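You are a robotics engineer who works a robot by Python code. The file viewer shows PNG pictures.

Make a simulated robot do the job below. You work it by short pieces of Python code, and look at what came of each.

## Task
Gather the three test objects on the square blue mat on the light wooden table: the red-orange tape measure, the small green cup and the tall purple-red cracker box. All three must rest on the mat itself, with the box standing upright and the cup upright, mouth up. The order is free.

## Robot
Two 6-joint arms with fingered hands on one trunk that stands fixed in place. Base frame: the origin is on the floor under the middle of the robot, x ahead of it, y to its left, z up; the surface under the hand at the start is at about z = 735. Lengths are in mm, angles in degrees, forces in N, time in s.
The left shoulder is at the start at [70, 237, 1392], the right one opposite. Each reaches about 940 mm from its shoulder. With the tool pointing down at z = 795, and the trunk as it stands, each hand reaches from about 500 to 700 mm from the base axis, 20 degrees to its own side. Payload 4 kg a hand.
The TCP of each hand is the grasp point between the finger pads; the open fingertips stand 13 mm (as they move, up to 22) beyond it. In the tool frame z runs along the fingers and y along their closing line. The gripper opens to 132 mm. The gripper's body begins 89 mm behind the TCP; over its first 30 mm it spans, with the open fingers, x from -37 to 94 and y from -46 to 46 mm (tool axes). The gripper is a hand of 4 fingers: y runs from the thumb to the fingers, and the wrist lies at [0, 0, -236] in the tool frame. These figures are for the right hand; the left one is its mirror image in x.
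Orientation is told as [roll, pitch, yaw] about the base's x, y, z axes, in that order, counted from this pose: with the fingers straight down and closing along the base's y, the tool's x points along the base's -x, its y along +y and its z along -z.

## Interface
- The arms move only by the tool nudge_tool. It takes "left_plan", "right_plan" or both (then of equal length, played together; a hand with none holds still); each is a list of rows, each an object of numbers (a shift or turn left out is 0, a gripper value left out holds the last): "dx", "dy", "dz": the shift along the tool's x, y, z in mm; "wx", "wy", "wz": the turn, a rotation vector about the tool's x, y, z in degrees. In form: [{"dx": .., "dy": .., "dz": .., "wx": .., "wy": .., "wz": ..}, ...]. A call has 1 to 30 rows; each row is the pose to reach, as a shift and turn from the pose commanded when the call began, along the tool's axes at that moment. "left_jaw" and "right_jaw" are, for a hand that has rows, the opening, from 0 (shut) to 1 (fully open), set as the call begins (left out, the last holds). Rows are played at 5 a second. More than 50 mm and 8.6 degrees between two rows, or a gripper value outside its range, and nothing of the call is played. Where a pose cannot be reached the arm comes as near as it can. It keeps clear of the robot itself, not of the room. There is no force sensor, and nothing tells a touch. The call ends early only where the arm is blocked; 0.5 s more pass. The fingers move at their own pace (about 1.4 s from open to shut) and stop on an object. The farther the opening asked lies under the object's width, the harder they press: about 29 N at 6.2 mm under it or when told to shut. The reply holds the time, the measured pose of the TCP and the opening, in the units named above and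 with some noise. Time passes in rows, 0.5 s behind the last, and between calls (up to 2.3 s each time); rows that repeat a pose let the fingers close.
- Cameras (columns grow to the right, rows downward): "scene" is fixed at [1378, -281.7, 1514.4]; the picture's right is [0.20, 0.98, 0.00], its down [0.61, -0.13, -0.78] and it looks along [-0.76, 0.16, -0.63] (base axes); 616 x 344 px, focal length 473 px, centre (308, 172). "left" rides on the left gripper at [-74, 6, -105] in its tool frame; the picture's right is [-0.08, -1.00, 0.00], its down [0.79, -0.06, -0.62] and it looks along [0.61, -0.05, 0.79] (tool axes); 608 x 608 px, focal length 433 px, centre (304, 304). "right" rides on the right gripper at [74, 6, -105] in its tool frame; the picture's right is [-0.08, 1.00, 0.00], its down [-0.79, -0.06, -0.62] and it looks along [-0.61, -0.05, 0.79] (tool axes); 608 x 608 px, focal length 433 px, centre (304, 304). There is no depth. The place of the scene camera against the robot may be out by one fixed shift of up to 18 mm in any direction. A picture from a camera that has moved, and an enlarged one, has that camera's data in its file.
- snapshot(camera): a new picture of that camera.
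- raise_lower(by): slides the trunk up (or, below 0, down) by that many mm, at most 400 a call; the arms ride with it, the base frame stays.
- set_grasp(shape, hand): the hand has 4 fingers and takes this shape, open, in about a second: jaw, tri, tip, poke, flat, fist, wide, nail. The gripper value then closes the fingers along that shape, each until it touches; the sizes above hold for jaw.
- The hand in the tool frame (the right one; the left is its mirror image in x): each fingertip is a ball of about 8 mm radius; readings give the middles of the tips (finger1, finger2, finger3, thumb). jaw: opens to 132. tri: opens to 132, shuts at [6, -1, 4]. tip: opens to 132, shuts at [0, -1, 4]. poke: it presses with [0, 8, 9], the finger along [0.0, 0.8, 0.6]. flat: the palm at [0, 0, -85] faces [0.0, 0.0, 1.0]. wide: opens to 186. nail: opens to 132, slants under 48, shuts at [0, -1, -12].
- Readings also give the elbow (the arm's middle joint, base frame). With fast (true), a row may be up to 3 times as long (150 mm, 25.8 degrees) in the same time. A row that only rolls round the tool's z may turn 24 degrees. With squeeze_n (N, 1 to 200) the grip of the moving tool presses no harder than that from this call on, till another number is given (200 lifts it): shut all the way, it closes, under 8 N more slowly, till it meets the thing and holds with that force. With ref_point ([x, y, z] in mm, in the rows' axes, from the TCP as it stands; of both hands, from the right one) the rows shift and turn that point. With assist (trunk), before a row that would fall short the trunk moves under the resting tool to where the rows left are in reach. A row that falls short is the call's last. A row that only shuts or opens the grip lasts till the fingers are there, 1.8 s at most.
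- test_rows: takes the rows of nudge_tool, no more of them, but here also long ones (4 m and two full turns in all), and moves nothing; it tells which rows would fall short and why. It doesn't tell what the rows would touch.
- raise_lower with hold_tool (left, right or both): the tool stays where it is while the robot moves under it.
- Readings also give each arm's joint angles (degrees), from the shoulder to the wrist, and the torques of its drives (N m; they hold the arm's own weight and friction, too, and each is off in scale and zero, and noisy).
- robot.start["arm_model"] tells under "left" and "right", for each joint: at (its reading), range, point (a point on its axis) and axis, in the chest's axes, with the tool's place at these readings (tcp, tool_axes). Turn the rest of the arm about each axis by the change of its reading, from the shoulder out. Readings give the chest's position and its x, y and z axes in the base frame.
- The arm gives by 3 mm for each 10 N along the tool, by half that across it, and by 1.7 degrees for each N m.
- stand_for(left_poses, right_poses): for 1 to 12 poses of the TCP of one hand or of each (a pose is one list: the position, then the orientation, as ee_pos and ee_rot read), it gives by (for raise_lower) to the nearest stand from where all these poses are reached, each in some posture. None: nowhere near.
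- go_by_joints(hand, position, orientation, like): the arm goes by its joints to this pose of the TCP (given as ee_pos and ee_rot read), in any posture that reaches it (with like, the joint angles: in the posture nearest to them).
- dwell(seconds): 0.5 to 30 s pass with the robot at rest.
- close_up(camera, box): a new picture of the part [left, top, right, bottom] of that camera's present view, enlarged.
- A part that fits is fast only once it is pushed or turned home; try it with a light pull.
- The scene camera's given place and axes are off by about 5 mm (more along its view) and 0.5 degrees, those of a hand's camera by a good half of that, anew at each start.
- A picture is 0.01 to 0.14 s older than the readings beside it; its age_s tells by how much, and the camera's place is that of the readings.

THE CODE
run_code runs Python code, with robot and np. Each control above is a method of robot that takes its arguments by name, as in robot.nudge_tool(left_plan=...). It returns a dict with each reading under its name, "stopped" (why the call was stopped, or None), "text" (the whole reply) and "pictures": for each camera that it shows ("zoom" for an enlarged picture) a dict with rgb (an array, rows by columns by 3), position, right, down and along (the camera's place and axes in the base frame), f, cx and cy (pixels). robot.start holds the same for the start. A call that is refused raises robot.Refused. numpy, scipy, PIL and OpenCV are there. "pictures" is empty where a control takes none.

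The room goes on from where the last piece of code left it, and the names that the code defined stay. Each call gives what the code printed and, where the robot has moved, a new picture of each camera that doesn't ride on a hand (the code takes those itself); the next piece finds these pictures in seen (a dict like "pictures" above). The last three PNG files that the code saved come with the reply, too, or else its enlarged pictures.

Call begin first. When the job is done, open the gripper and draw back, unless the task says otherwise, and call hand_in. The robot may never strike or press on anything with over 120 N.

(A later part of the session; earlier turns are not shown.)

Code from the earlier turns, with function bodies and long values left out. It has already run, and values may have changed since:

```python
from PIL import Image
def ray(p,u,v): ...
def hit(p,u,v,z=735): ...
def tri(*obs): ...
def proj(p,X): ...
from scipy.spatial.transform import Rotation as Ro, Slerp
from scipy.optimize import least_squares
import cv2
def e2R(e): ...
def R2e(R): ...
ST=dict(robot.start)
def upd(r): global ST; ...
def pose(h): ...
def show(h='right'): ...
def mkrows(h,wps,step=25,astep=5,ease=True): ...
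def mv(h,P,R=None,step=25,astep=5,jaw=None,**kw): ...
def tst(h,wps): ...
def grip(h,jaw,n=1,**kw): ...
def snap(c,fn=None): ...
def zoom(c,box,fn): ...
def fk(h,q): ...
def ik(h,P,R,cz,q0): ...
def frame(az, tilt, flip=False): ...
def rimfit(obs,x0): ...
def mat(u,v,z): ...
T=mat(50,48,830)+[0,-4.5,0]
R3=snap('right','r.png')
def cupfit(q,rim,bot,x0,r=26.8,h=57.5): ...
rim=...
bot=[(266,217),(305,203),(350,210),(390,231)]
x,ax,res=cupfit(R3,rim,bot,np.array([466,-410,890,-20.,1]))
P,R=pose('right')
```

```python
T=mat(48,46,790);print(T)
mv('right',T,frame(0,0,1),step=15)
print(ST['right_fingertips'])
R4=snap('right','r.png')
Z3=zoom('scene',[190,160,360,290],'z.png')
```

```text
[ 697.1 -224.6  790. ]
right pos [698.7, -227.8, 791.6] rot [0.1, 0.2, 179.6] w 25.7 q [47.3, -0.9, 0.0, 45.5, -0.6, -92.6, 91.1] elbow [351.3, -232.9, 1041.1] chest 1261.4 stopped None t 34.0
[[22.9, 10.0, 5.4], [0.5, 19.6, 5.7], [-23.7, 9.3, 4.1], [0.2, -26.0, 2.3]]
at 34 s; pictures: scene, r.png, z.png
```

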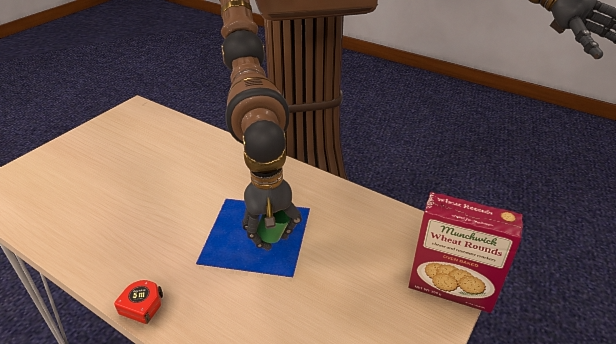

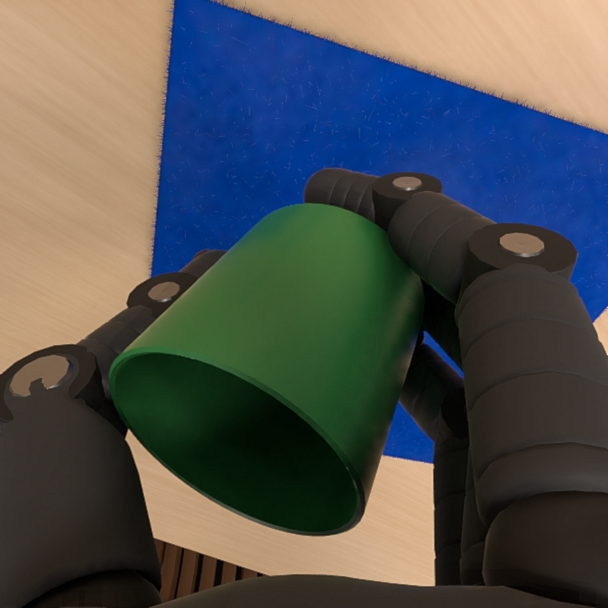

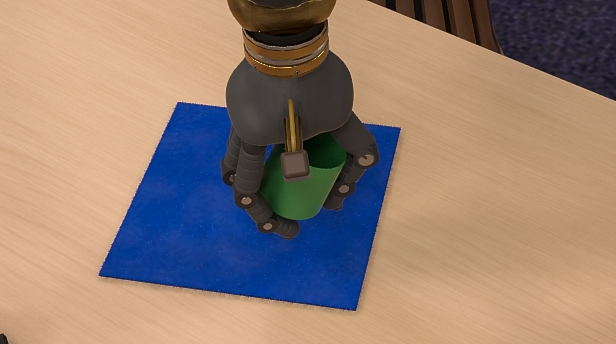

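```python
mv('right',[698,-222,755],frame(0,0,1),step=10)
ims=[]
for w in (18,26,34):
    grip('right',w/132,n=2)
    ims.append(snap('right')['rgb'])
Image.fromarray(np.hstack(ims)).save('r.png')
Z3=zoom('scene',[220,190,330,260],'z.png')
```

```text
right pos [698.2, -220.3, 756.2] rot [-0.1, -0.1, -179.8] w 25.7 q [49.0, -1.4, 0.0, 36.4, -0.8, -85.6, 91.0] elbow [360.4, -229.6, 1047.7] chest 1261.5 stopped None t 35.7
right pos [698.2, -220.8, 753.9] rot [-0.1, -0.2, -179.8] w 25.7 q [49.1, -1.3, 0.0, 36.1, -0.8, -85.4, 91.0] elbow [364.1, -224.7, 1054.3] chest 1261.5 stopped None t 36.4
[[22.9, 10.0, 5.4], [0.5, 19.6, 5.7], [-23.7, 9.3, 4.1], [0.2, -26.0, 2.3]]
right pos [698.4, -220.7, 754.2] rot [-0.1, -0.1, -179.8] w 27.3 q [49.1, -1.4, 0.0, 36.1, -0.8, -85.4, 91.0] elbow [364.1, -224.7, 1054.3] chest 1261.5 stopped None t 37.3
[[23.5, 11.1, 5.0], [-0.1, 20.8, 5.4], [-23.2, 10.2, 3.8], [-0.1, -27.7, 2.1]]
right pos [698.4, -220.6, 754.1] rot [-0.1, -0.1, -179.8] w 33.4 q [49.1, -1.4, 0.0, 36.1, -0.8, -85.4, 91.0] elbow [364.1, -224.7, 1054.3] chest 1261.5 stopped None t 38.0
[[23.4, 13.8, 5.5], [0.6, 23.2, 4.6], [-22.7, 14.1, 5.5], [0.4, -30.0, 3.6]]
at 38 s; pictures: scene, r.png, z.png
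```

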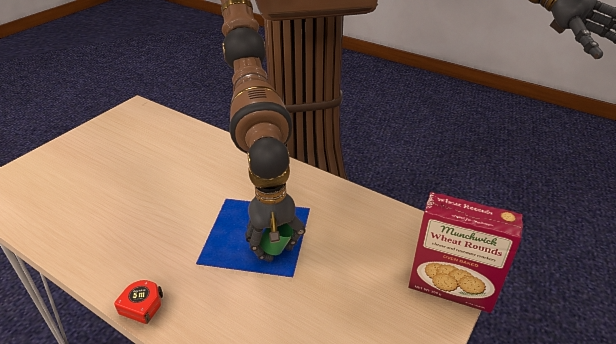

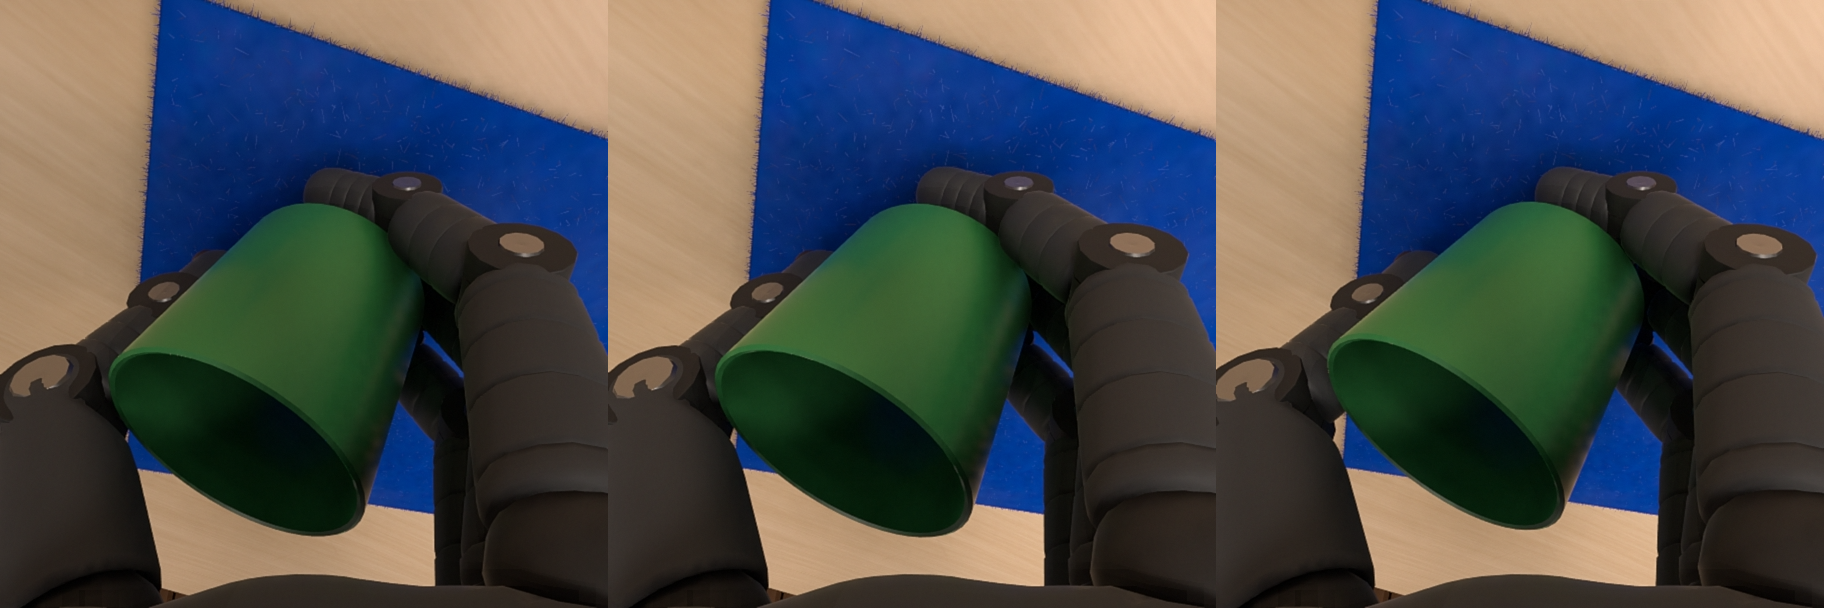

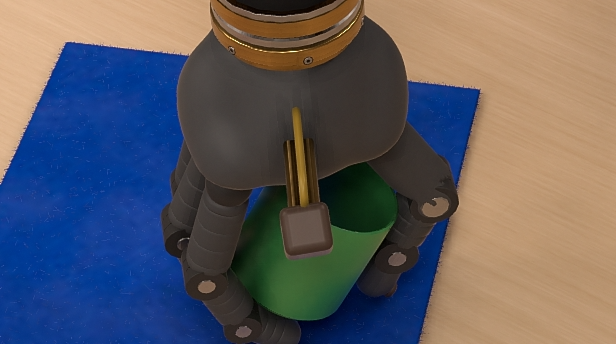

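```python
ims=[];QQ=[]
for w in (40,46):
    grip('right',w/132,n=2)
    QQ.append(snap('right'));ims.append(QQ[-1]['rgb'])
Image.fromarray(np.hstack(ims)).save('r.png')
Z3=zoom('scene',[220,205,330,275],'z.png')
```

```text
right pos [698.4, -220.7, 754.1] rot [-0.1, -0.1, -179.8] w 42.0 q [49.1, -1.4, 0.0, 36.1, -0.8, -85.4, 91.0] elbow [364.1, -224.7, 1054.3] chest 1261.5 stopped None t 39.3
[[23.0, 26.9, 4.8], [0.5, 28.4, 4.9], [-22.8, 27.1, 4.9], [0.4, -31.7, 2.6]]
right pos [698.4, -220.7, 754.2] rot [-0.1, -0.1, -179.8] w 45.1 q [49.1, -1.4, 0.0, 36.1, -0.8, -85.4, 91.0] elbow [364.1, -224.7, 1054.3] chest 1261.5 stopped None t 40.5
[[23.1, 30.9, 5.3], [-0.3, 31.4, 6.2], [-22.9, 30.0, 4.6], [0.5, -31.9, 3.5]]
at 41 s; pictures: scene, r.png, z.png
```

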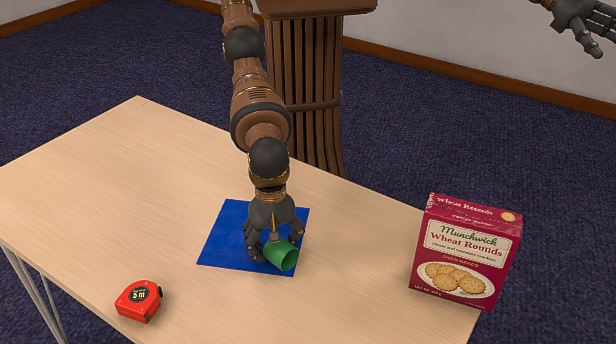

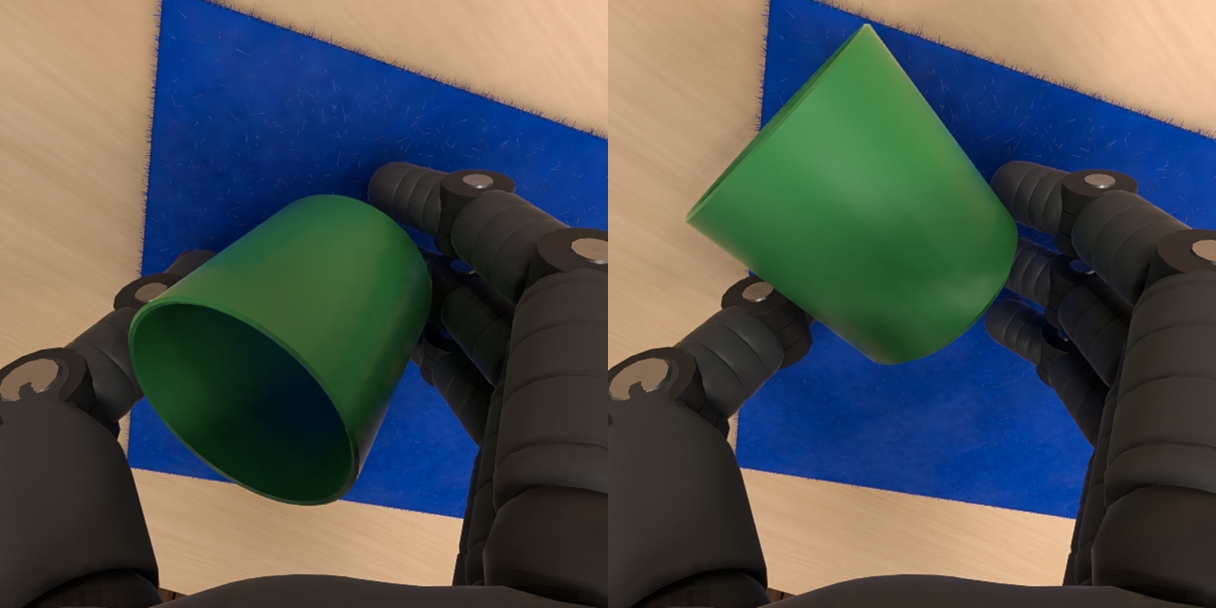

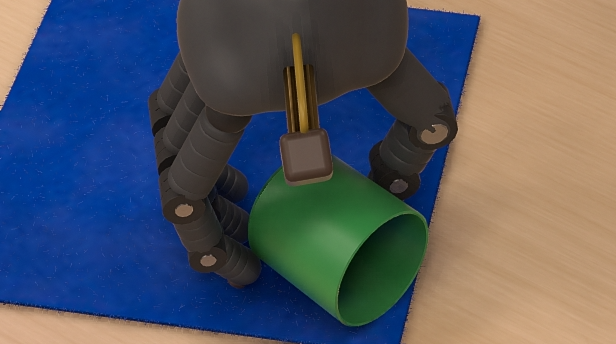

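```python
upd(robot.dwell(seconds=1));show()
R5=snap('right','r.png')
Z3=zoom('scene',[220,215,330,285],'z.png')
```

```text
right pos [698.4, -220.7, 754.2] rot [-0.1, -0.1, -179.8] w 44.9 q [49.1, -1.4, 0.0, 36.1, -0.8, -85.4, 91.0] elbow [364.1, -224.7, 1054.3] chest 1261.5 stopped None t 41.6
at 42 s; pictures: scene, r.png, z.png
```

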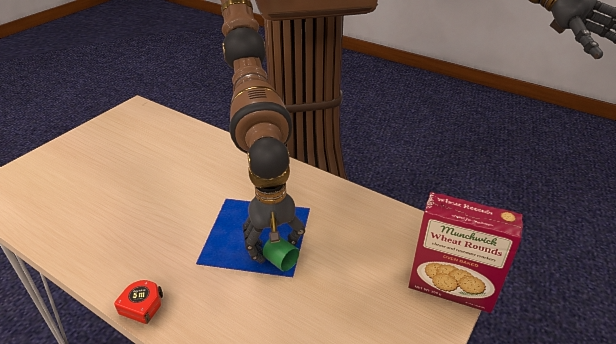

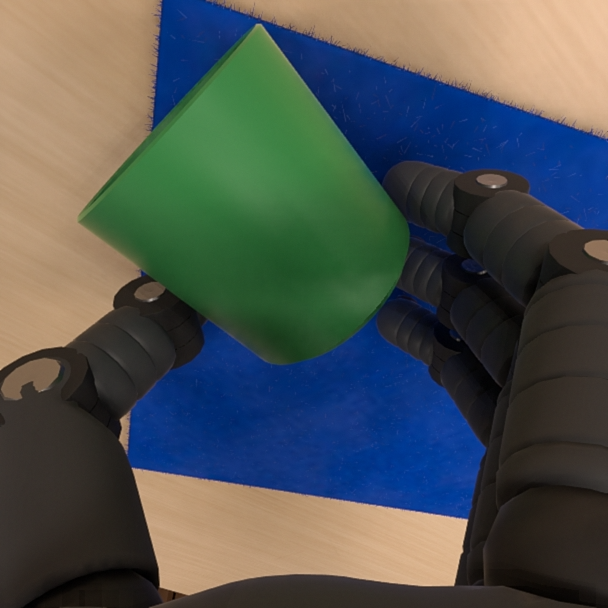

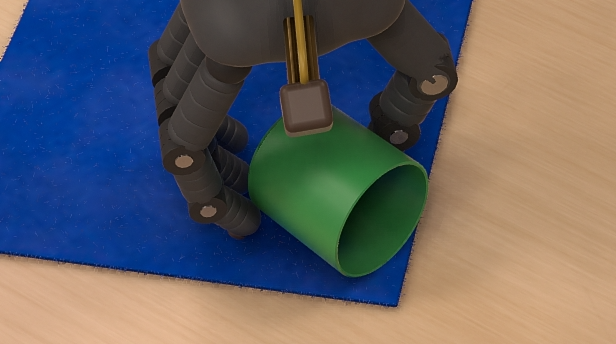

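```python
def pj(q,pts):
    d=pts-q['position'];z=d@q['along']
    return np.c_[q['cx']+q['f']*(d@q['right'])/z,q['cy']+q['f']*(d@q['down'])/z]
def cupc(x,r=26.8,h=57.5,n=360):
    th=np.linspace(0,2*np.pi,n);R=Ro.from_euler('yz',[x[3],x[4]],degrees=True).as_matrix()
    c=lambda dz,rr:x[:3]+(R@np.c_[rr*np.cos(th),rr*np.sin(th),0*th+dz].T).T
    return c(h/2,r),c(-h/2,r-.7),R[:,2]
def silfit(q,pts,x0,rim=()):
    def f(x):
        a,b,_=cupc(x);A=pj(q,a);hull=cv2.convexHull(np.r_[A,pj(q,b)].astype(np.float32))
        return [cv2.pointPolygonTest(hull,(float(u),float(v)),True) for u,v in pts]+[np.min(np.linalg.norm(A-p_,axis=1)) for p_ in rim]
    s=least_squares(f,np.array(x0,float),diff_step=1e-3);x=s.x
    im=q['rgb'].copy();a,b,ax=cupc(x)
    for c in (pj(q,a),pj(q,b)):
        for u,v in c[::4]: cv2.circle(im,(int(u),int(v)),1,(255,0,0),-1)
    Image.fromarray(im).save('fit.png')
    return x,np.round(s.fun,1),a[:,2].min(),b[:,2].min()
pts=[(79,217),(260,24),(150,130),(205,72),(320,102),(380,180),(404,215),(410,245),(395,290),(360,330),(320,357),(285,364),(262,357),(200,312),(140,267)]
print(silfit(R5,pts,[725,-212,770,70,45]))
```

```text
(array([ 726.8, -212.1,  764.4,   89.9,   35.8]), array([-1.4, -2.2,  2.2,  3.2, -3.2, -4.2, -2.3,  3.2,  1.8,  2.3,  1.8,
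        2. , -2. , -3.7, -4.2]), np.float64(737.6468287019259), np.float64(738.2156616861381))
at 42 s; pictures: fit.png
```

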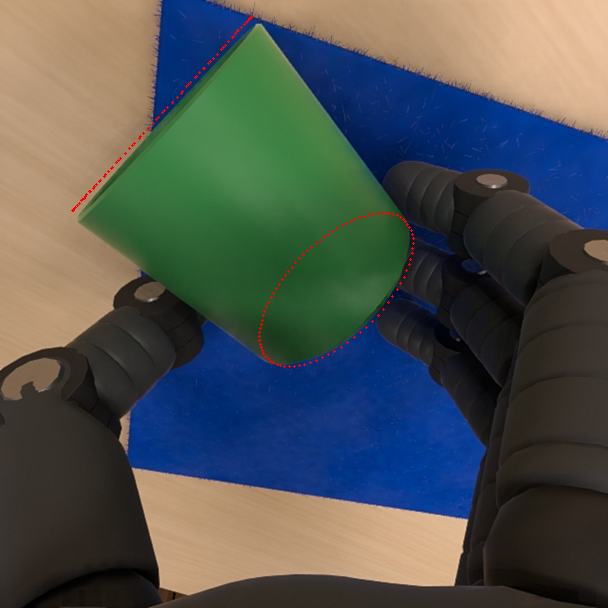

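```python
grip('right',60/132,n=2)
grip('right',92/132,n=3)
mv('right',[698,-221,835],frame(0,0,1),step=15)
R6=snap('right','r.png')
Z3=zoom('scene',[220,215,330,285],'z.png')
```

```text
right pos [698.4, -220.7, 754.2] rot [-0.1, -0.1, -179.8] w 59.7 q [49.1, -1.4, 0.0, 36.1, -0.8, -85.4, 91.0] elbow [364.1, -224.7, 1054.3] chest 1261.5 stopped None t 42.6
[[22.8, 37.0, 4.8], [0.2, 37.1, 4.7], [-23.3, 37.3, 4.7], [-0.2, -40.2, 4.5]]
right pos [698.4, -220.7, 754.2] rot [-0.1, -0.1, -179.8] w 88.3 q [49.1, -1.4, 0.0, 36.1, -0.8, -85.4, 91.0] elbow [364.1, -224.7, 1054.3] chest 1261.5 stopped None t 44.2
[[23.1, 53.9, 4.9], [0.4, 53.3, 5.4], [-22.8, 54.7, 5.1], [0.1, -54.5, 3.6]]
right pos [698.4, -220.3, 835.6] rot [-0.1, -0.1, -179.8] w 88.3 q [47.6, -1.5, 0.0, 52.4, -0.9, -100.2, 90.9] elbow [352.4, -226.5, 1043.9] chest 1261.5 stopped None t 46.2
at 46 s; pictures: scene, r.png, z.png
```

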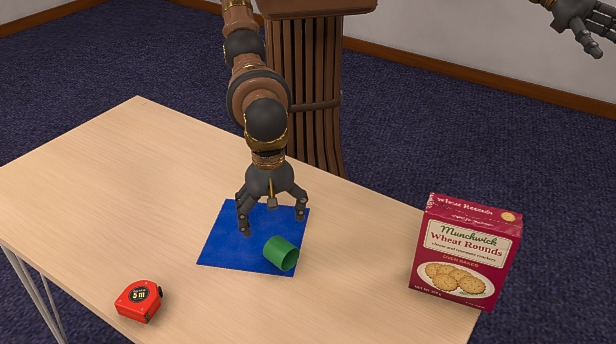

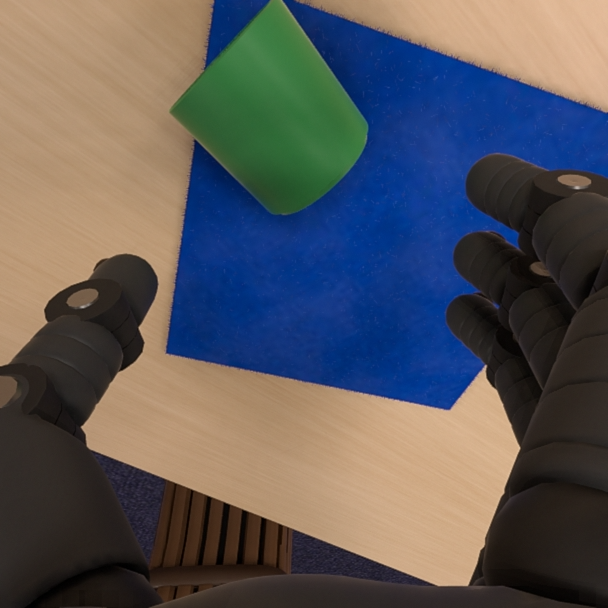

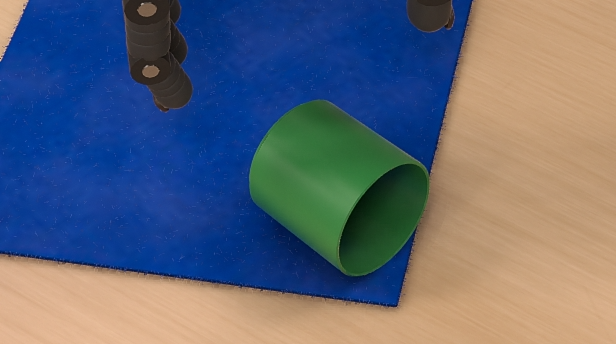

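```python
pts=[(171,111),(230,54),(300,28),(335,82),(362,120),(367,135),(350,170),(320,198),(290,213),(274,213),(235,174),(200,141)]
print(silfit(R6,pts,[727,-212,764,90,36]))
print(hit(R6,167,353,737),hit(R6,450,409,737))
def fr(az,t,rho=0):
    a=np.array([np.cos(np.radians(az)),np.sin(np.radians(az)),0])
    return Ro.from_rotvec(a*rho,degrees=True).as_matrix()@frame(az,t,1)
q0=ST['right_joint angles']
for t,rho in [(-5,0),(-10,0),(-10,-5),(-12,-6),(-15,-8)]:
  for cz in (1200,1150,1100):
    for z in (768,830):
      q,e,el=ik('right',np.array([729,-210,z]),fr(36,t,rho),cz,q0);print(t,rho,cz,z,q,round(e,1),el)
for az in (20,36,55,70):
  for cz in (1300,1250,1200,1150):
    q,e,el=ik('right',mat(48,46,771),fr(az,80),cz,[10,20,0,80,70,-50,40]);print('place',az,cz,q,round(e,1),el)
```

```text
(array([ 722.8, -211.5,  759.9,   90.4,   35.7]), array([-1.9,  4.3, -3.3, -0.9, -1.1,  2.7,  0.5,  0.6,  2.8,  0. , -0.4,
       -2.3]), np.float64(732.8780120996873), np.float64(734.0018675442495))
[ 575.3 -121.1  737. ] [ 501.7 -315.9  737. ]
-5 0 1200 768 [ 68.7  -3.2   0.   10.2  -3.9 -83.1  57.6] 1.1 [ 415.4 -216.8 1099.7]
-5 0 1200 830 [ 62.8  -3.3   0.   32.6  -4.3 -99.6  56.5] 0.0 [ 403.  -215.6 1064.5]
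-5 0 1150 768 [ 62.9  -3.3   0.   30.4  -4.3 -97.5  56.6] 0.0 [ 403.2 -215.8 1015. ]
-5 0 1150 830 [  64.    -3.4    0.    38.5   -4.4 -106.7   56. ] 0.0 [ 405.8 -215.1 1021.7]
-5 0 1100 768 [  63.5   -3.4    0.    37.4   -4.4 -105.2   56.1] 0.0 [ 404.8 -215.2  968.9]
-5 0 1100 830 [  66.8   -3.5    0.    41.3   -4.4 -112.4   55.7] 0.0 [ 411.8 -214.7  988.4]
-10 0 1200 768 [ 68.8  -4.    0.   10.2  -6.7 -85.8  58.7] 14.6 [ 415.2 -211.3 1100.3]
-10 0 1200 830 [ 73.7  -4.1   0.   10.2  -6.4 -92.1  58.3] 3.2 [ 422.5 -210.7 1130.3]
-10 0 1150 768 [ 72.8  -4.1   0.   10.2  -6.5 -90.9  58.3] 5.1 [ 421.3 -210.8 1074.4]
-10 0 1150 830 [  71.9   -4.2    0.    22.2   -6.7 -102.6   57.2] 0.0 [ 420.  -210.1 1069.2]
-10 0 1100 768 [  72.3   -4.2    0.    19.3   -6.6 -100.2   57.4] 0.0 [ 420.6 -210.2 1021.7]
-10 0 1100 830 [  73.2   -4.3    0.    27.9   -6.9 -109.6   56.4] 0.0 [ 421.8 -209.6 1027.3]
-10 -5 1200 768 [ 68.5  -5.4   0.   10.2 -11.4 -84.2  61.2] 7.0 [ 414.  -202.7 1098.7]
-10 -5 1200 830 [ 66.2  -5.7   0.   25.1 -11.7 -97.4  58.8] 0.0 [ 409.4 -201.2 1084.9]
-10 -5 1150 768 [ 66.9  -5.6   0.   21.6 -11.6 -94.7  59.4] 0.0 [ 411.  -201.6 1039.4]
-10 -5 1150 830 [  66.3   -5.8    0.    33.2  -12.1 -105.5   57.3] 0.0 [ 409.6 -200.2 1035.6]
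-10 -5 1100 768 [  66.    -5.8    0.    31.8  -12.  -103.8   57.6] 0.0 [ 409.  -200.4  983.8]
-10 -5 1100 830 [  68.7   -5.9    0.    36.7  -12.3 -111.3   56.2] 0.0 [ 414.1 -199.6 1000.3]
-12 -6 1200 768 [ 68.4  -6.    0.   10.2 -13.3 -85.   62.1] 11.2 [ 413.5 -199.  1098.4]
-12 -6 1200 830 [ 71.1  -6.2   0.   14.8 -13.1 -93.5  60.7] 0.0 [ 417.8 -197.9 1114.6]
-12 -6 1150 768 [ 72.4  -6.1   0.   10.2 -12.9 -90.1  61.4] 1.5 [ 419.7 -198.3 1072.5]
-12 -6 1150 830 [  68.5   -6.4    0.    28.4  -13.8 -104.2   58.2] 0.0 [ 413.4 -196.6 1049. ]
-12 -6 1100 768 [  68.4   -6.4    0.    26.6  -13.7 -102.4   58.6] 0.0 [ 413.3 -196.9  998.4]
-12 -6 1100 830 [  70.5   -6.5    0.    32.8  -14.1 -110.5   56.8] 0.0 [ 416.7 -196.  1011.1]
-15 -8 1200 768 [ 68.2  -7.    0.   10.2 -16.6 -86.1  63.7] 17.0 [ 412.5 -192.9 1097.4]
-15 -8 1200 830 [ 73.1  -7.2   0.   10.2 -16.1 -92.3  62.6] 5.3 [ 419.9 -191.8 1127.2]
-15 -8 1150 768 [ 72.2  -7.1   0.   10.2 -16.2 -91.1  62.8] 7.2 [ 418.7 -192.  1071.3]
-15 -8 1150 830 [  73.4   -7.3    0.    17.9  -16.4 -100.7   60.5] 0.0 [ 420.1 -190.9 1078.7]
-15 -8 1100 768 [ 76.2  -7.2   0.   10.2 -15.8 -95.9  61.9] 0.1 [ 423.3 -191.4 1046. ]
-15 -8 1100 830 [  73.6   -7.5    0.    25.9  -17.  -108.5   58.2] 0.0 [ 420.3 -190.  1030. ]
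place 20 1300 [ 10.8   6.9   0.   59.2 116.8 -24.9 -25.8] 0.0 [ 168.2 -279.8  956.7]
place 20 1250 [  7.5   7.9   0.   72.2  96.2 -22.1  -2.2] 0.0 [ 147.8 -285.7  902.4]
place 20 1200 [  5.8   9.    0.   82.7  75.9 -22.7  20.9] 0.0 [ 137.7 -292.5  851.3]
place 20 1150 [  5.5  10.2   0.   91.3  59.9 -25.9  39.7] 0.0 [ 135.4 -300.   802.1]
place 36 1300 [ 18.7  11.7   0.   46.6 112.2 -44.8 -23.9] 0.0 [ 213.  -309.2  978. ]
place 36 1250 [ 14.1  13.2   0.   62.1 102.9 -41.5  -8.6] 0.0 [ 185.7 -318.4  919.4]
place 36 1200 [ 11.7  14.9   0.   73.4  94.1 -40.3   5.3] 0.0 [ 171.8 -328.6  867.5]
place 36 1150 [ 10.9  16.7   0.   82.6  86.2 -40.4  18.1] 0.0 [ 166.4 -339.7  819.2]
place 55 1300 [ 40.2  14.4   0.   10.2 106.2 -69.2 -36.8] 10.7 [ 318.4 -325.4 1055.2]
place 55 1250 [ 29.5  16.    0.   37.3 103.1 -66.6 -19.3] 0.0 [ 267.5 -335.2  965.8]
place 55 1200 [ 24.4  17.8   0.   53.9 100.2 -64.4  -6.6] 0.0 [ 239.9 -346.   902.3]
place 55 1150 [ 22.3  19.7   0.   65.   97.6 -63.3   3.5] 0.0 [ 227.5 -357.1  849.9]
place 70 1300 [ 43.1  15.5   0.   10.2  95.7 -77.6 -34.2] 45.6 [ 329.3 -332.5 1069.5]
place 70 1250 [ 46.1  16.4   0.   10.2  95.  -81.2 -31.3] 21.5 [ 340.  -337.7 1034.4]
place 70 1200 [ 46.2  17.3   0.   16.4  94.8 -84.3 -24.9] 0.0 [ 339.4 -343.2  986.3]
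place 70 1150 [ 36.5  19.1   0.   42.3  96.4 -82.7  -8.2] 0.0 [ 297.3 -353.8  896.7]
at 46 s; pictures: fit.png
```

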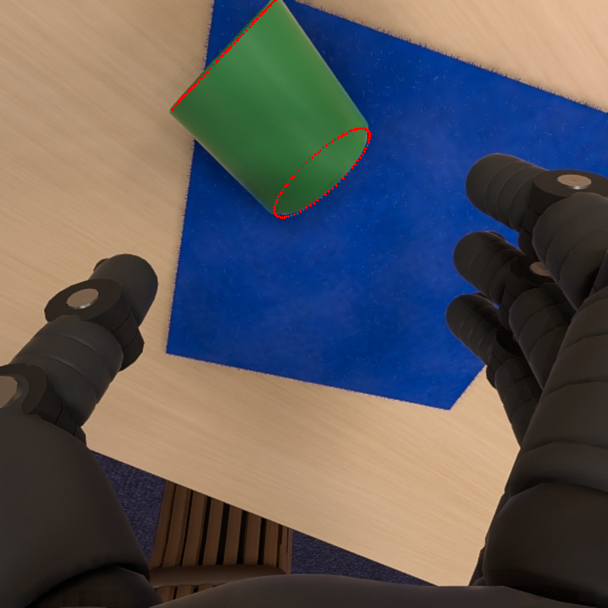

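```python
mv('right',[722,-212,820],fr(36,0),jaw=0.68)
r=upd(robot.raise_lower(by=-155,hold_tool='right'));show()
mv('right',[728,-210,815],fr(36,-10,-3))
R7=snap('right','r.png')
```

```text
right pos [720.8, -213.2, 819.2] rot [0.3, 0.1, -144.4] w 90.4 q [53.8, -2.2, 0.0, 38.1, -1.6, -91.6, 56.2] elbow [376.3, -222.3, 1077.9] chest 1261.5 stopped None t 48.7
right pos [720.5, -211.4, 820.9] rot [0.3, 0.2, -144.5] w 90.4 q [59.1, -2.5, 0.0, 53.9, -1.8, -112.7, 56.0] elbow [393.5, -219.4, 954.3] chest 1109.3 stopped None t 51.4
right pos [727.6, -210.3, 814.5] rot [2.9, -10.3, -144.3] w 90.4 q [69.3, -5.2, 0.0, 31.4, -10.1, -108.0, 56.5] elbow [414.2, -204.7, 1010.9] chest 1109.3 stopped None t 52.9
at 53 s; pictures: scene, r.png
```

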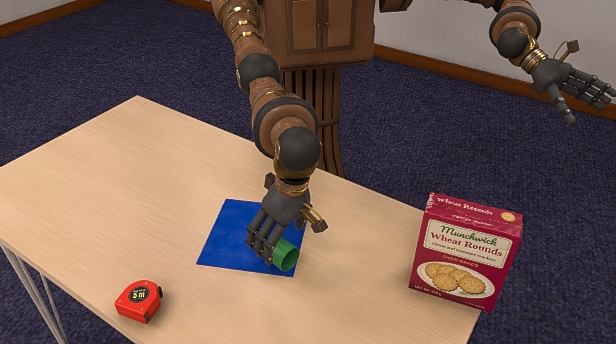

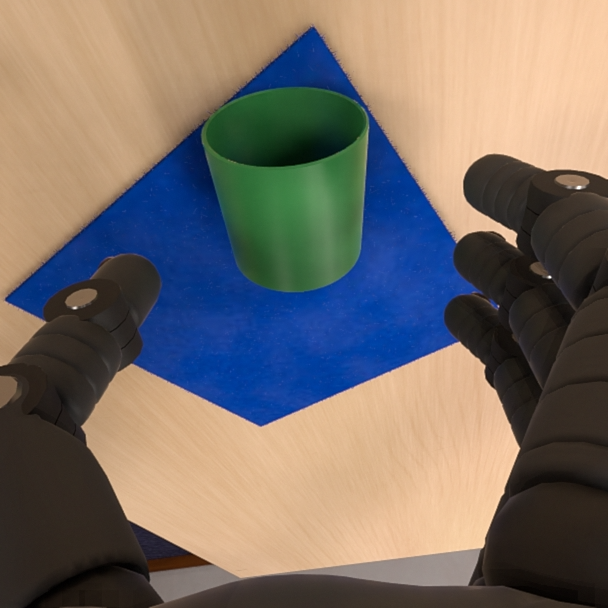

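```python
obs=[(R5,[(79,217),(260,24),(150,130),(205,72),(320,102),(380,180),(404,215),(410,245),(395,290),(360,330),(320,357),(285,364),(262,357),(200,312),(140,267)],[]),
     (R6,[(171,111),(230,54),(300,28),(335,82),(362,120),(367,135),(350,170),(320,198),(290,213),(274,213),(235,174),(200,141)],[]),
     (R7,[(202,136),(240,97),(300,87),(350,97),(369,121),(366,190),(360,250),(340,279),(297,292),(255,281),(236,258),(218,195)],[(280,167),(230,162),(340,152)])]
def f(y):
    out=[];x=np.r_[y[:3],90,y[3]]
    a,b,_=cupc(x,y[4],y[5],1000)
    for q,pts,rim in obs:
        A=pj(q,a);hull=cv2.convexHull(np.r_[A,pj(q,b)].astype(np.float32))
        out+=[cv2.pointPolygonTest(hull,(float(u),float(v)),True) for u,v in pts]+[np.min(np.linalg.norm(A-p_,axis=1)) for p_ in rim]
    return out
s=least_squares(f,[725,-212,764,36,26.8,55],diff_step=1e-3);print(s.x,np.abs(s.fun).max())
print('mat',hit(R7,313,26,737),hit(R7,5,299,737),hit(R7,261,426,737))
CC=s.x
```

```text
[ 724.4 -211.3  760.8   35.9   28.2   56.5] 7.174323456065601
mat [ 770.6 -192.6  737. ] [ 576.  -118.8  737. ] [ 500.5 -314.2  737. ]
at 53 s; pictures: none, as the robot has not moved
```

```python
RP=fr(36,-10,-3)
mv('right',[727.5,-209.5,767],RP,step=12)
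a=snap('right')['rgb']
grip('right',46/132,n=8,squeeze_n=6)
b=snap('right')['rgb']
mv('right',[727.5,-209.5,782],RP,step=5)
upd(robot.dwell(seconds=1));show();print(ST['right_fingertips'])
R8=snap('right')
Image.fromarray(np.hstack([a,b,R8['rgb']])).save('r.png')
Z3=zoom('scene',[220,205,330,275],'z.png')
```

```text
right pos [728.1, -209.2, 766.7] rot [3.2, -10.1, -144.3] w 90.4 q [67.7, -5.2, 0.0, 26.8, -10.1, -101.5, 57.6] elbow [409.0, -201.6, 999.5] chest 1109.3 stopped None t 54.4
right pos [728.1, -209.2, 766.7] rot [3.2, -10.0, -144.2] w 49.3 q [67.7, -5.2, 0.0, 26.9, -10.1, -101.5, 57.6] elbow [409.0, -201.6, 999.5] chest 1109.3 stopped None t 57.2
[[22.4, 31.0, 4.5], [-0.5, 29.6, 5.5], [-22.3, 30.6, 4.9], [-0.6, -37.2, 4.0]]
right pos [728.3, -210.8, 783.1] rot [3.2, -10.0, -144.9] w 49.3 q [67.3, -5.2, 0.0, 30.3, -10.1, -104.5, 57.5] elbow [410.0, -203.9, 1001.7] chest 1109.3 stopped None t 58.9
right pos [728.3, -210.7, 783.0] rot [3.2, -10.0, -144.9] w 49.3 q [67.3, -5.2, 0.0, 30.3, -10.1, -104.5, 57.5] elbow [410.0, -203.9, 1001.7] chest 1109.3 stopped None t 59.9
[[22.4, 31.0, 4.5], [-0.5, 29.6, 5.5], [-22.3, 30.6, 4.9], [-0.6, -37.2, 4.0]]
at 60 s; pictures: scene, r.png, z.png
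```

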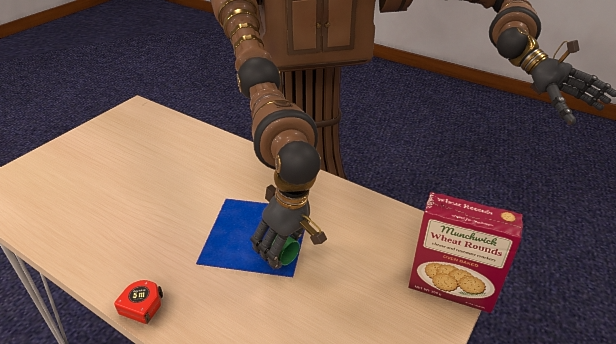

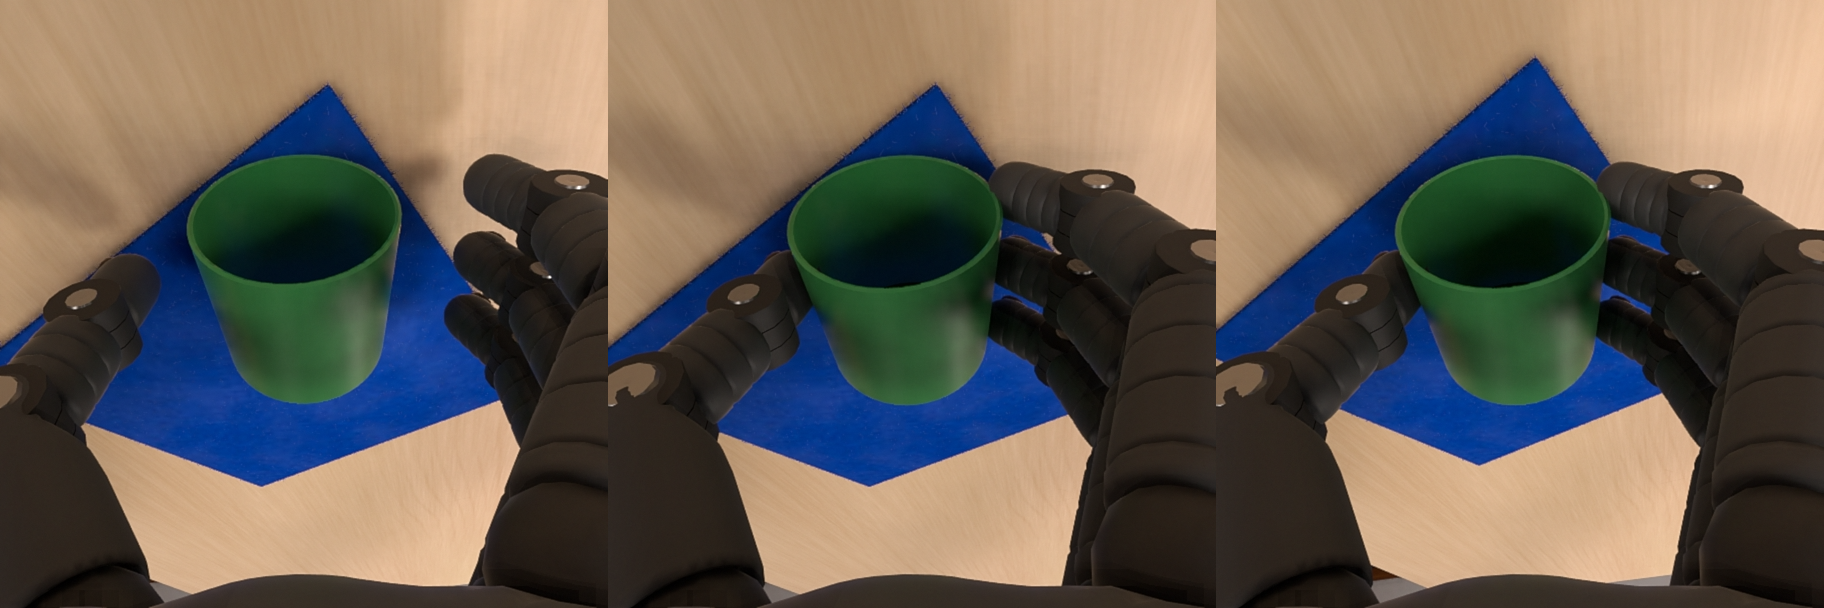

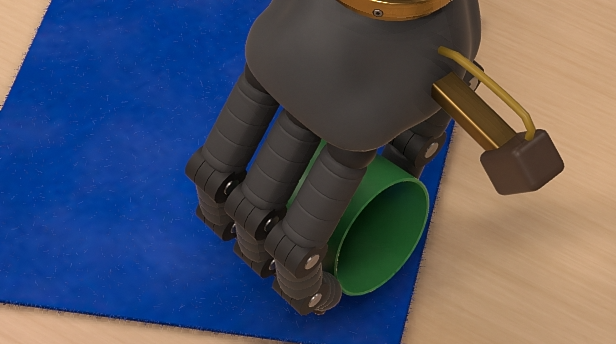

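```python
mv('right',[720,-215,800],fr(36,5,-2),step=10,astep=4)
upd(robot.raise_lower(by=140));show()
tst('right',[([700,-225,900],fr(36,45)),(mat(48,46,820),fr(36,80)),(mat(48,46,770),fr(36,80))])
mv('right',[700,-225,900],fr(36,45),step=12,astep=4)
mv('right',mat(48,46,820),fr(36,80),step=12,astep=4)
print(ST['right_fingertips'])
R9=snap('right','r.png')
Z3=zoom('scene',[190,160,360,290],'z.png')
```

```text
right pos [719.9, -214.1, 799.2] rot [1.6, 5.1, -143.8] w 49.3 q [53.1, -1.6, 0.0, 61.7, 0.7, -109.6, 55.3] elbow [374.1, -226.5, 919.8] chest 1109.3 stopped None t 61.4
right pos [720.5, -214.8, 937.1] rot [1.6, 5.2, -143.8] w 49.3 q [53.1, -1.5, 0.0, 61.8, 0.7, -109.8, 55.3] elbow [374.7, -224.9, 1056.9] chest 1248.3 stopped None t 63.7
every row is in reach
right fingertips at the last pose, as now bent (base frame): [[721.0, -245.0, 794.0], [718.0, -247.0, 772.0], [715.0, -249.0, 749.0], [678.0, -193.0, 772.0]]
right pos [698.3, -224.4, 903.9] rot [0.1, 44.8, -143.9] w 49.2 q [24.9, 13.1, 0.0, 91.8, 37.9, -78.7, 57.9] elbow [244.9, -316.6, 945.5] chest 1248.3 stopped None t 66.5
right pos [699.0, -225.8, 817.8] rot [0.4, 80.0, -143.8] w 49.2 q [12.1, 14.9, 0.0, 73.0, 94.0, -40.3, 5.2] elbow [174.2, -329.4, 917.4] chest 1248.3 stopped None t 69.1
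[[22.4, 31.0, 4.5], [-0.5, 29.6, 5.5], [-22.3, 30.6, 4.9], [-0.6, -37.2, 4.0]]
at 69 s; pictures: scene, r.png, z.png
```

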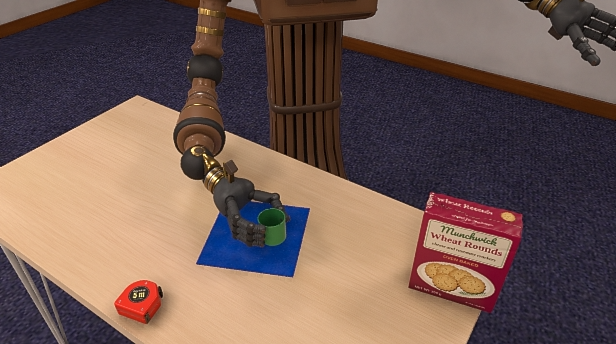

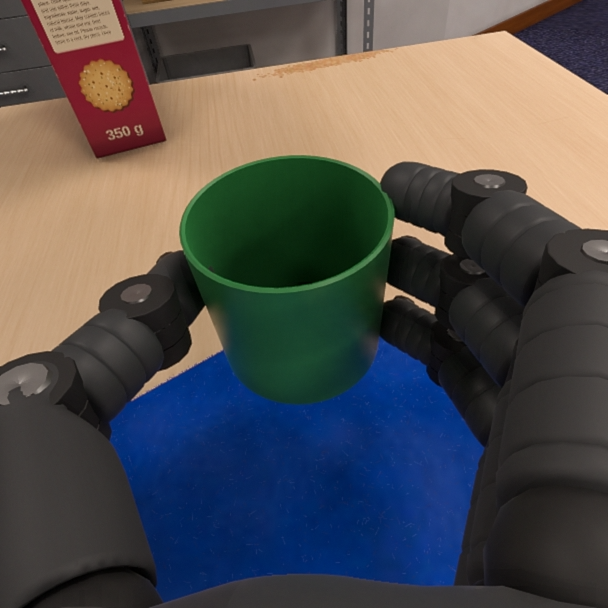

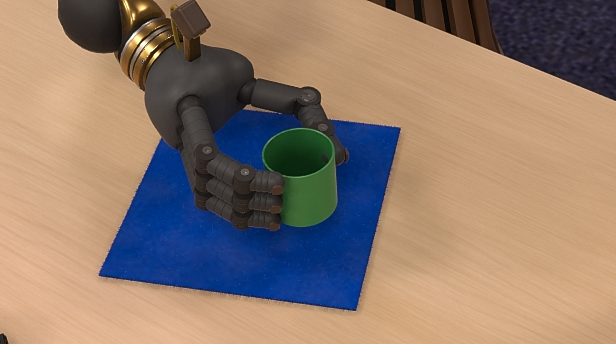

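```python
rim=[(180,232),(200,188),(245,163),(295,156),(350,165),(385,190),(394,218),(375,255),(330,285),(275,293),(225,285),(190,260)]
bot=[(240,379),(265,396),(298,403),(340,394),(368,368)]
x,ax,res=cupfit(R9,rim,bot,np.array([700,-222,845,1.,1]),r=27,h=56);print(x,ax*100,res)
P,R=pose('right');print('bottom rel TCP',x[:3]-56*ax-P)
mv('right',mat(48,46,785),fr(36,80),step=10)
mv('right',mat(48,46,771),fr(36,80),step=4)
R10=snap('right','r.png')
Z3=zoom('scene',[215,195,325,265],'z.png')
```

```text
[ 698.1 -223.9  843.     2.    -2. ] [-3.5 -3.4 99.9] [0.6 1.4 0.1 2.  1.1 0.7 1.5 0.7 0.7 0.9 0.2 0.4 0.6 1.2 1.3 0.2 0.6]
bottom rel TCP [  1.1   3.8 -30.7]
right pos [697.5, -224.2, 784.5] rot [0.1, 79.9, -143.9] w 49.0 q [13.2, 13.8, 0.0, 66.1, 99.7, -40.8, -3.7] elbow [178.7, -323.1, 916.2] chest 1248.3 stopped None t 70.7
right pos [696.1, -225.0, 772.3] rot [0.2, 79.8, -143.9] w 49.0 q [13.6, 13.3, 0.0, 63.3, 101.9, -41.2, -7.3] elbow [179.6, -318.2, 917.1] chest 1248.3 stopped None t 72.1
at 72 s; pictures: scene, fit.png, r.png, z.png
```

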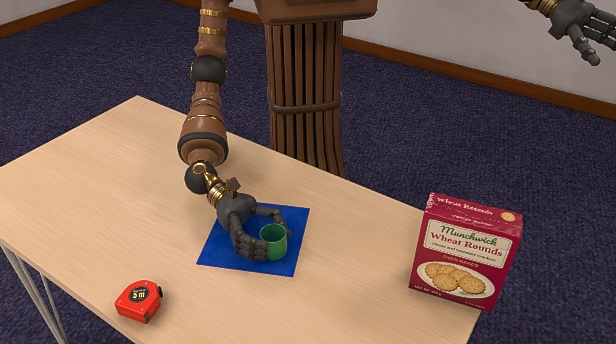

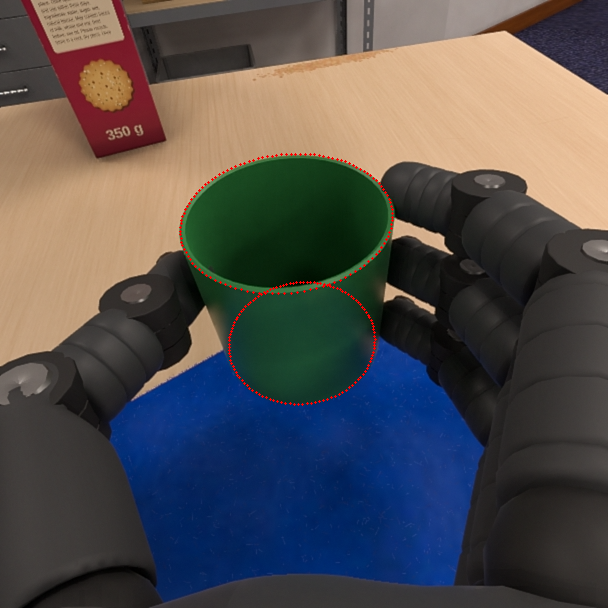

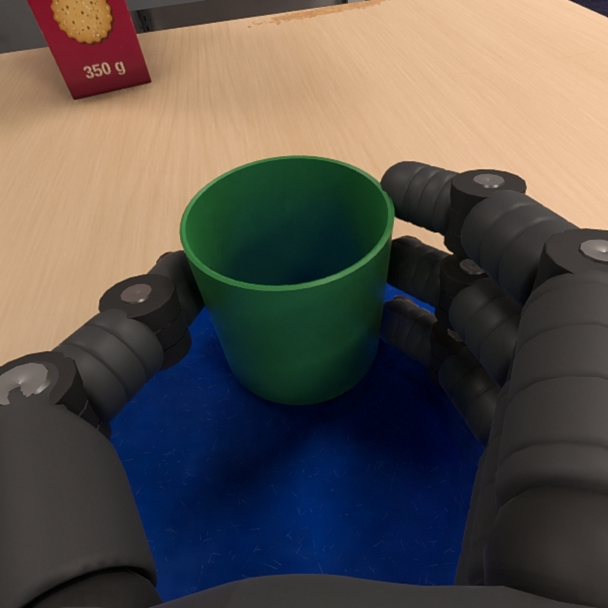

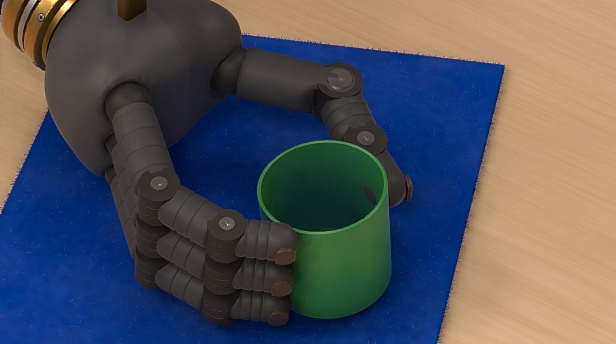

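```python
P,R=pose('right')
mv('right',P-[0,0,2.7],R)
upd(robot.dwell(seconds=0.5));show()
grip('right',60/132,n=3)
grip('right',95/132,n=4)
a=snap('right')['rgb']
P,R=pose('right')
mv('right',P+[-16,-12,45],R,step=12)
mv('right',[660,-260,900],fr(36,65),step=20)
R11=snap('right')
Image.fromarray(np.hstack([a,R11['rgb']])).save('r.png')
```

```text
right pos [696.3, -224.8, 768.8] rot [0.7, 79.9, -143.4] w 49.0 q [14.0, 13.2, 0.0, 62.5, 102.4, -41.3, -8.1] elbow [182.7, -315.1, 919.5] chest 1246.8 stopped None t 72.6
right pos [696.2, -224.8, 768.6] rot [0.6, 79.8, -143.5] w 49.0 q [14.0, 13.2, 0.0, 62.5, 102.3, -41.3, -8.0] elbow [182.7, -315.1, 919.5] chest 1246.8 stopped None t 73.1
right pos [696.5, -225.1, 769.4] rot [0.3, 79.8, -143.9] w 57.7 q [14.0, 13.2, 0.0, 62.4, 102.4, -41.3, -8.1] elbow [182.7, -315.1, 919.5] chest 1246.8 stopped None t 74.5
[[22.7, 35.1, 4.6], [0.0, 35.0, 5.1], [-22.6, 35.2, 5.5], [-0.2, -40.7, 4.4]]
right pos [696.5, -225.1, 769.4] rot [0.3, 79.8, -143.8] w 93.4 q [14.0, 13.2, 0.0, 62.4, 102.4, -41.3, -8.1] elbow [182.7, -315.1, 919.5] chest 1246.8 stopped None t 76.1
[[22.3, 55.0, 5.7], [0.2, 55.0, 5.6], [-22.1, 55.4, 4.0], [0.3, -56.2, 3.2]]
right pos [680.0, -237.1, 813.7] rot [0.4, 80.1, -143.6] w 93.4 q [9.2, 16.8, 0.0, 75.0, 97.4, -40.3, 3.7] elbow [154.8, -340.3, 916.3] chest 1246.8 stopped None t 77.8
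right pos [660.3, -260.8, 899.0] rot [-0.3, 65.1, -144.1] w 93.4 q [8.7, 25.8, 0.0, 97.6, 65.3, -51.4, 48.4] elbow [150.5, -393.4, 937.5] chest 1246.8 stopped None t 79.6
at 80 s; pictures: scene, r.png
```

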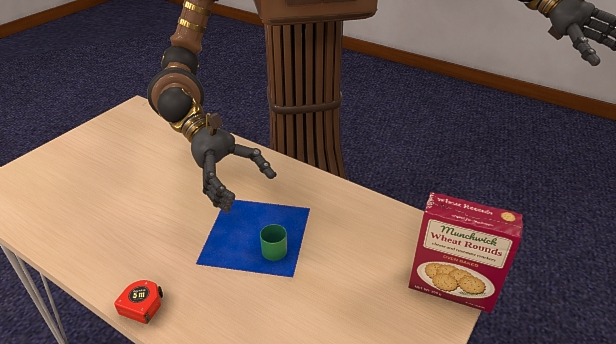

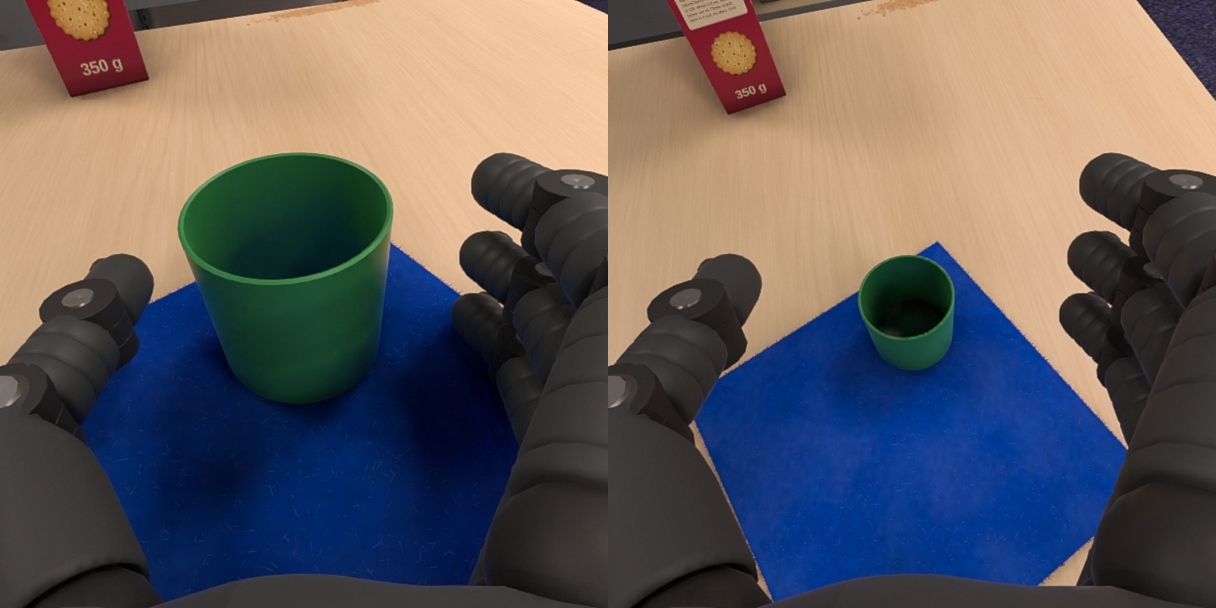

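```python
mv('right',[760,-480,950],fr(-15,35),step=25,astep=5,jaw=0.9)
upd(robot.raise_lower(by=-105));show()
mv('right',[775,-486,830],fr(-15,25))
R12=snap('right','r.png')
u,v=proj(R12,[778,-488,770]);print(u,v)
Zt=zoom('right',[u-110,v-110,u+110,v+110],'z.png')
```

```text
right pos [760.2, -479.4, 951.7] rot [0.0, 35.2, 165.0] w 119.0 q [41.9, 24.7, 0.0, 71.8, 16.2, -80.1, 96.2] elbow [310.1, -385.9, 1026.8] chest 1246.8 stopped None t 82.9
right pos [759.9, -477.3, 847.1] rot [0.0, 35.3, 165.0] w 119.0 q [42.1, 24.8, 0.0, 71.9, 16.2, -80.3, 96.2] elbow [312.4, -384.3, 921.3] chest 1141.3 stopped None t 84.7
right pos [774.1, -486.8, 830.3] rot [-0.2, 24.7, 165.2] w 119.0 q [53.7, 22.4, 0.0, 52.4, 13.5, -82.9, 90.7] elbow [355.1, -373.1, 971.5] chest 1141.3 stopped None t 86.2
307.7310683996469 245.56877405701516
at 86 s; pictures: scene, r.png, z.png
```

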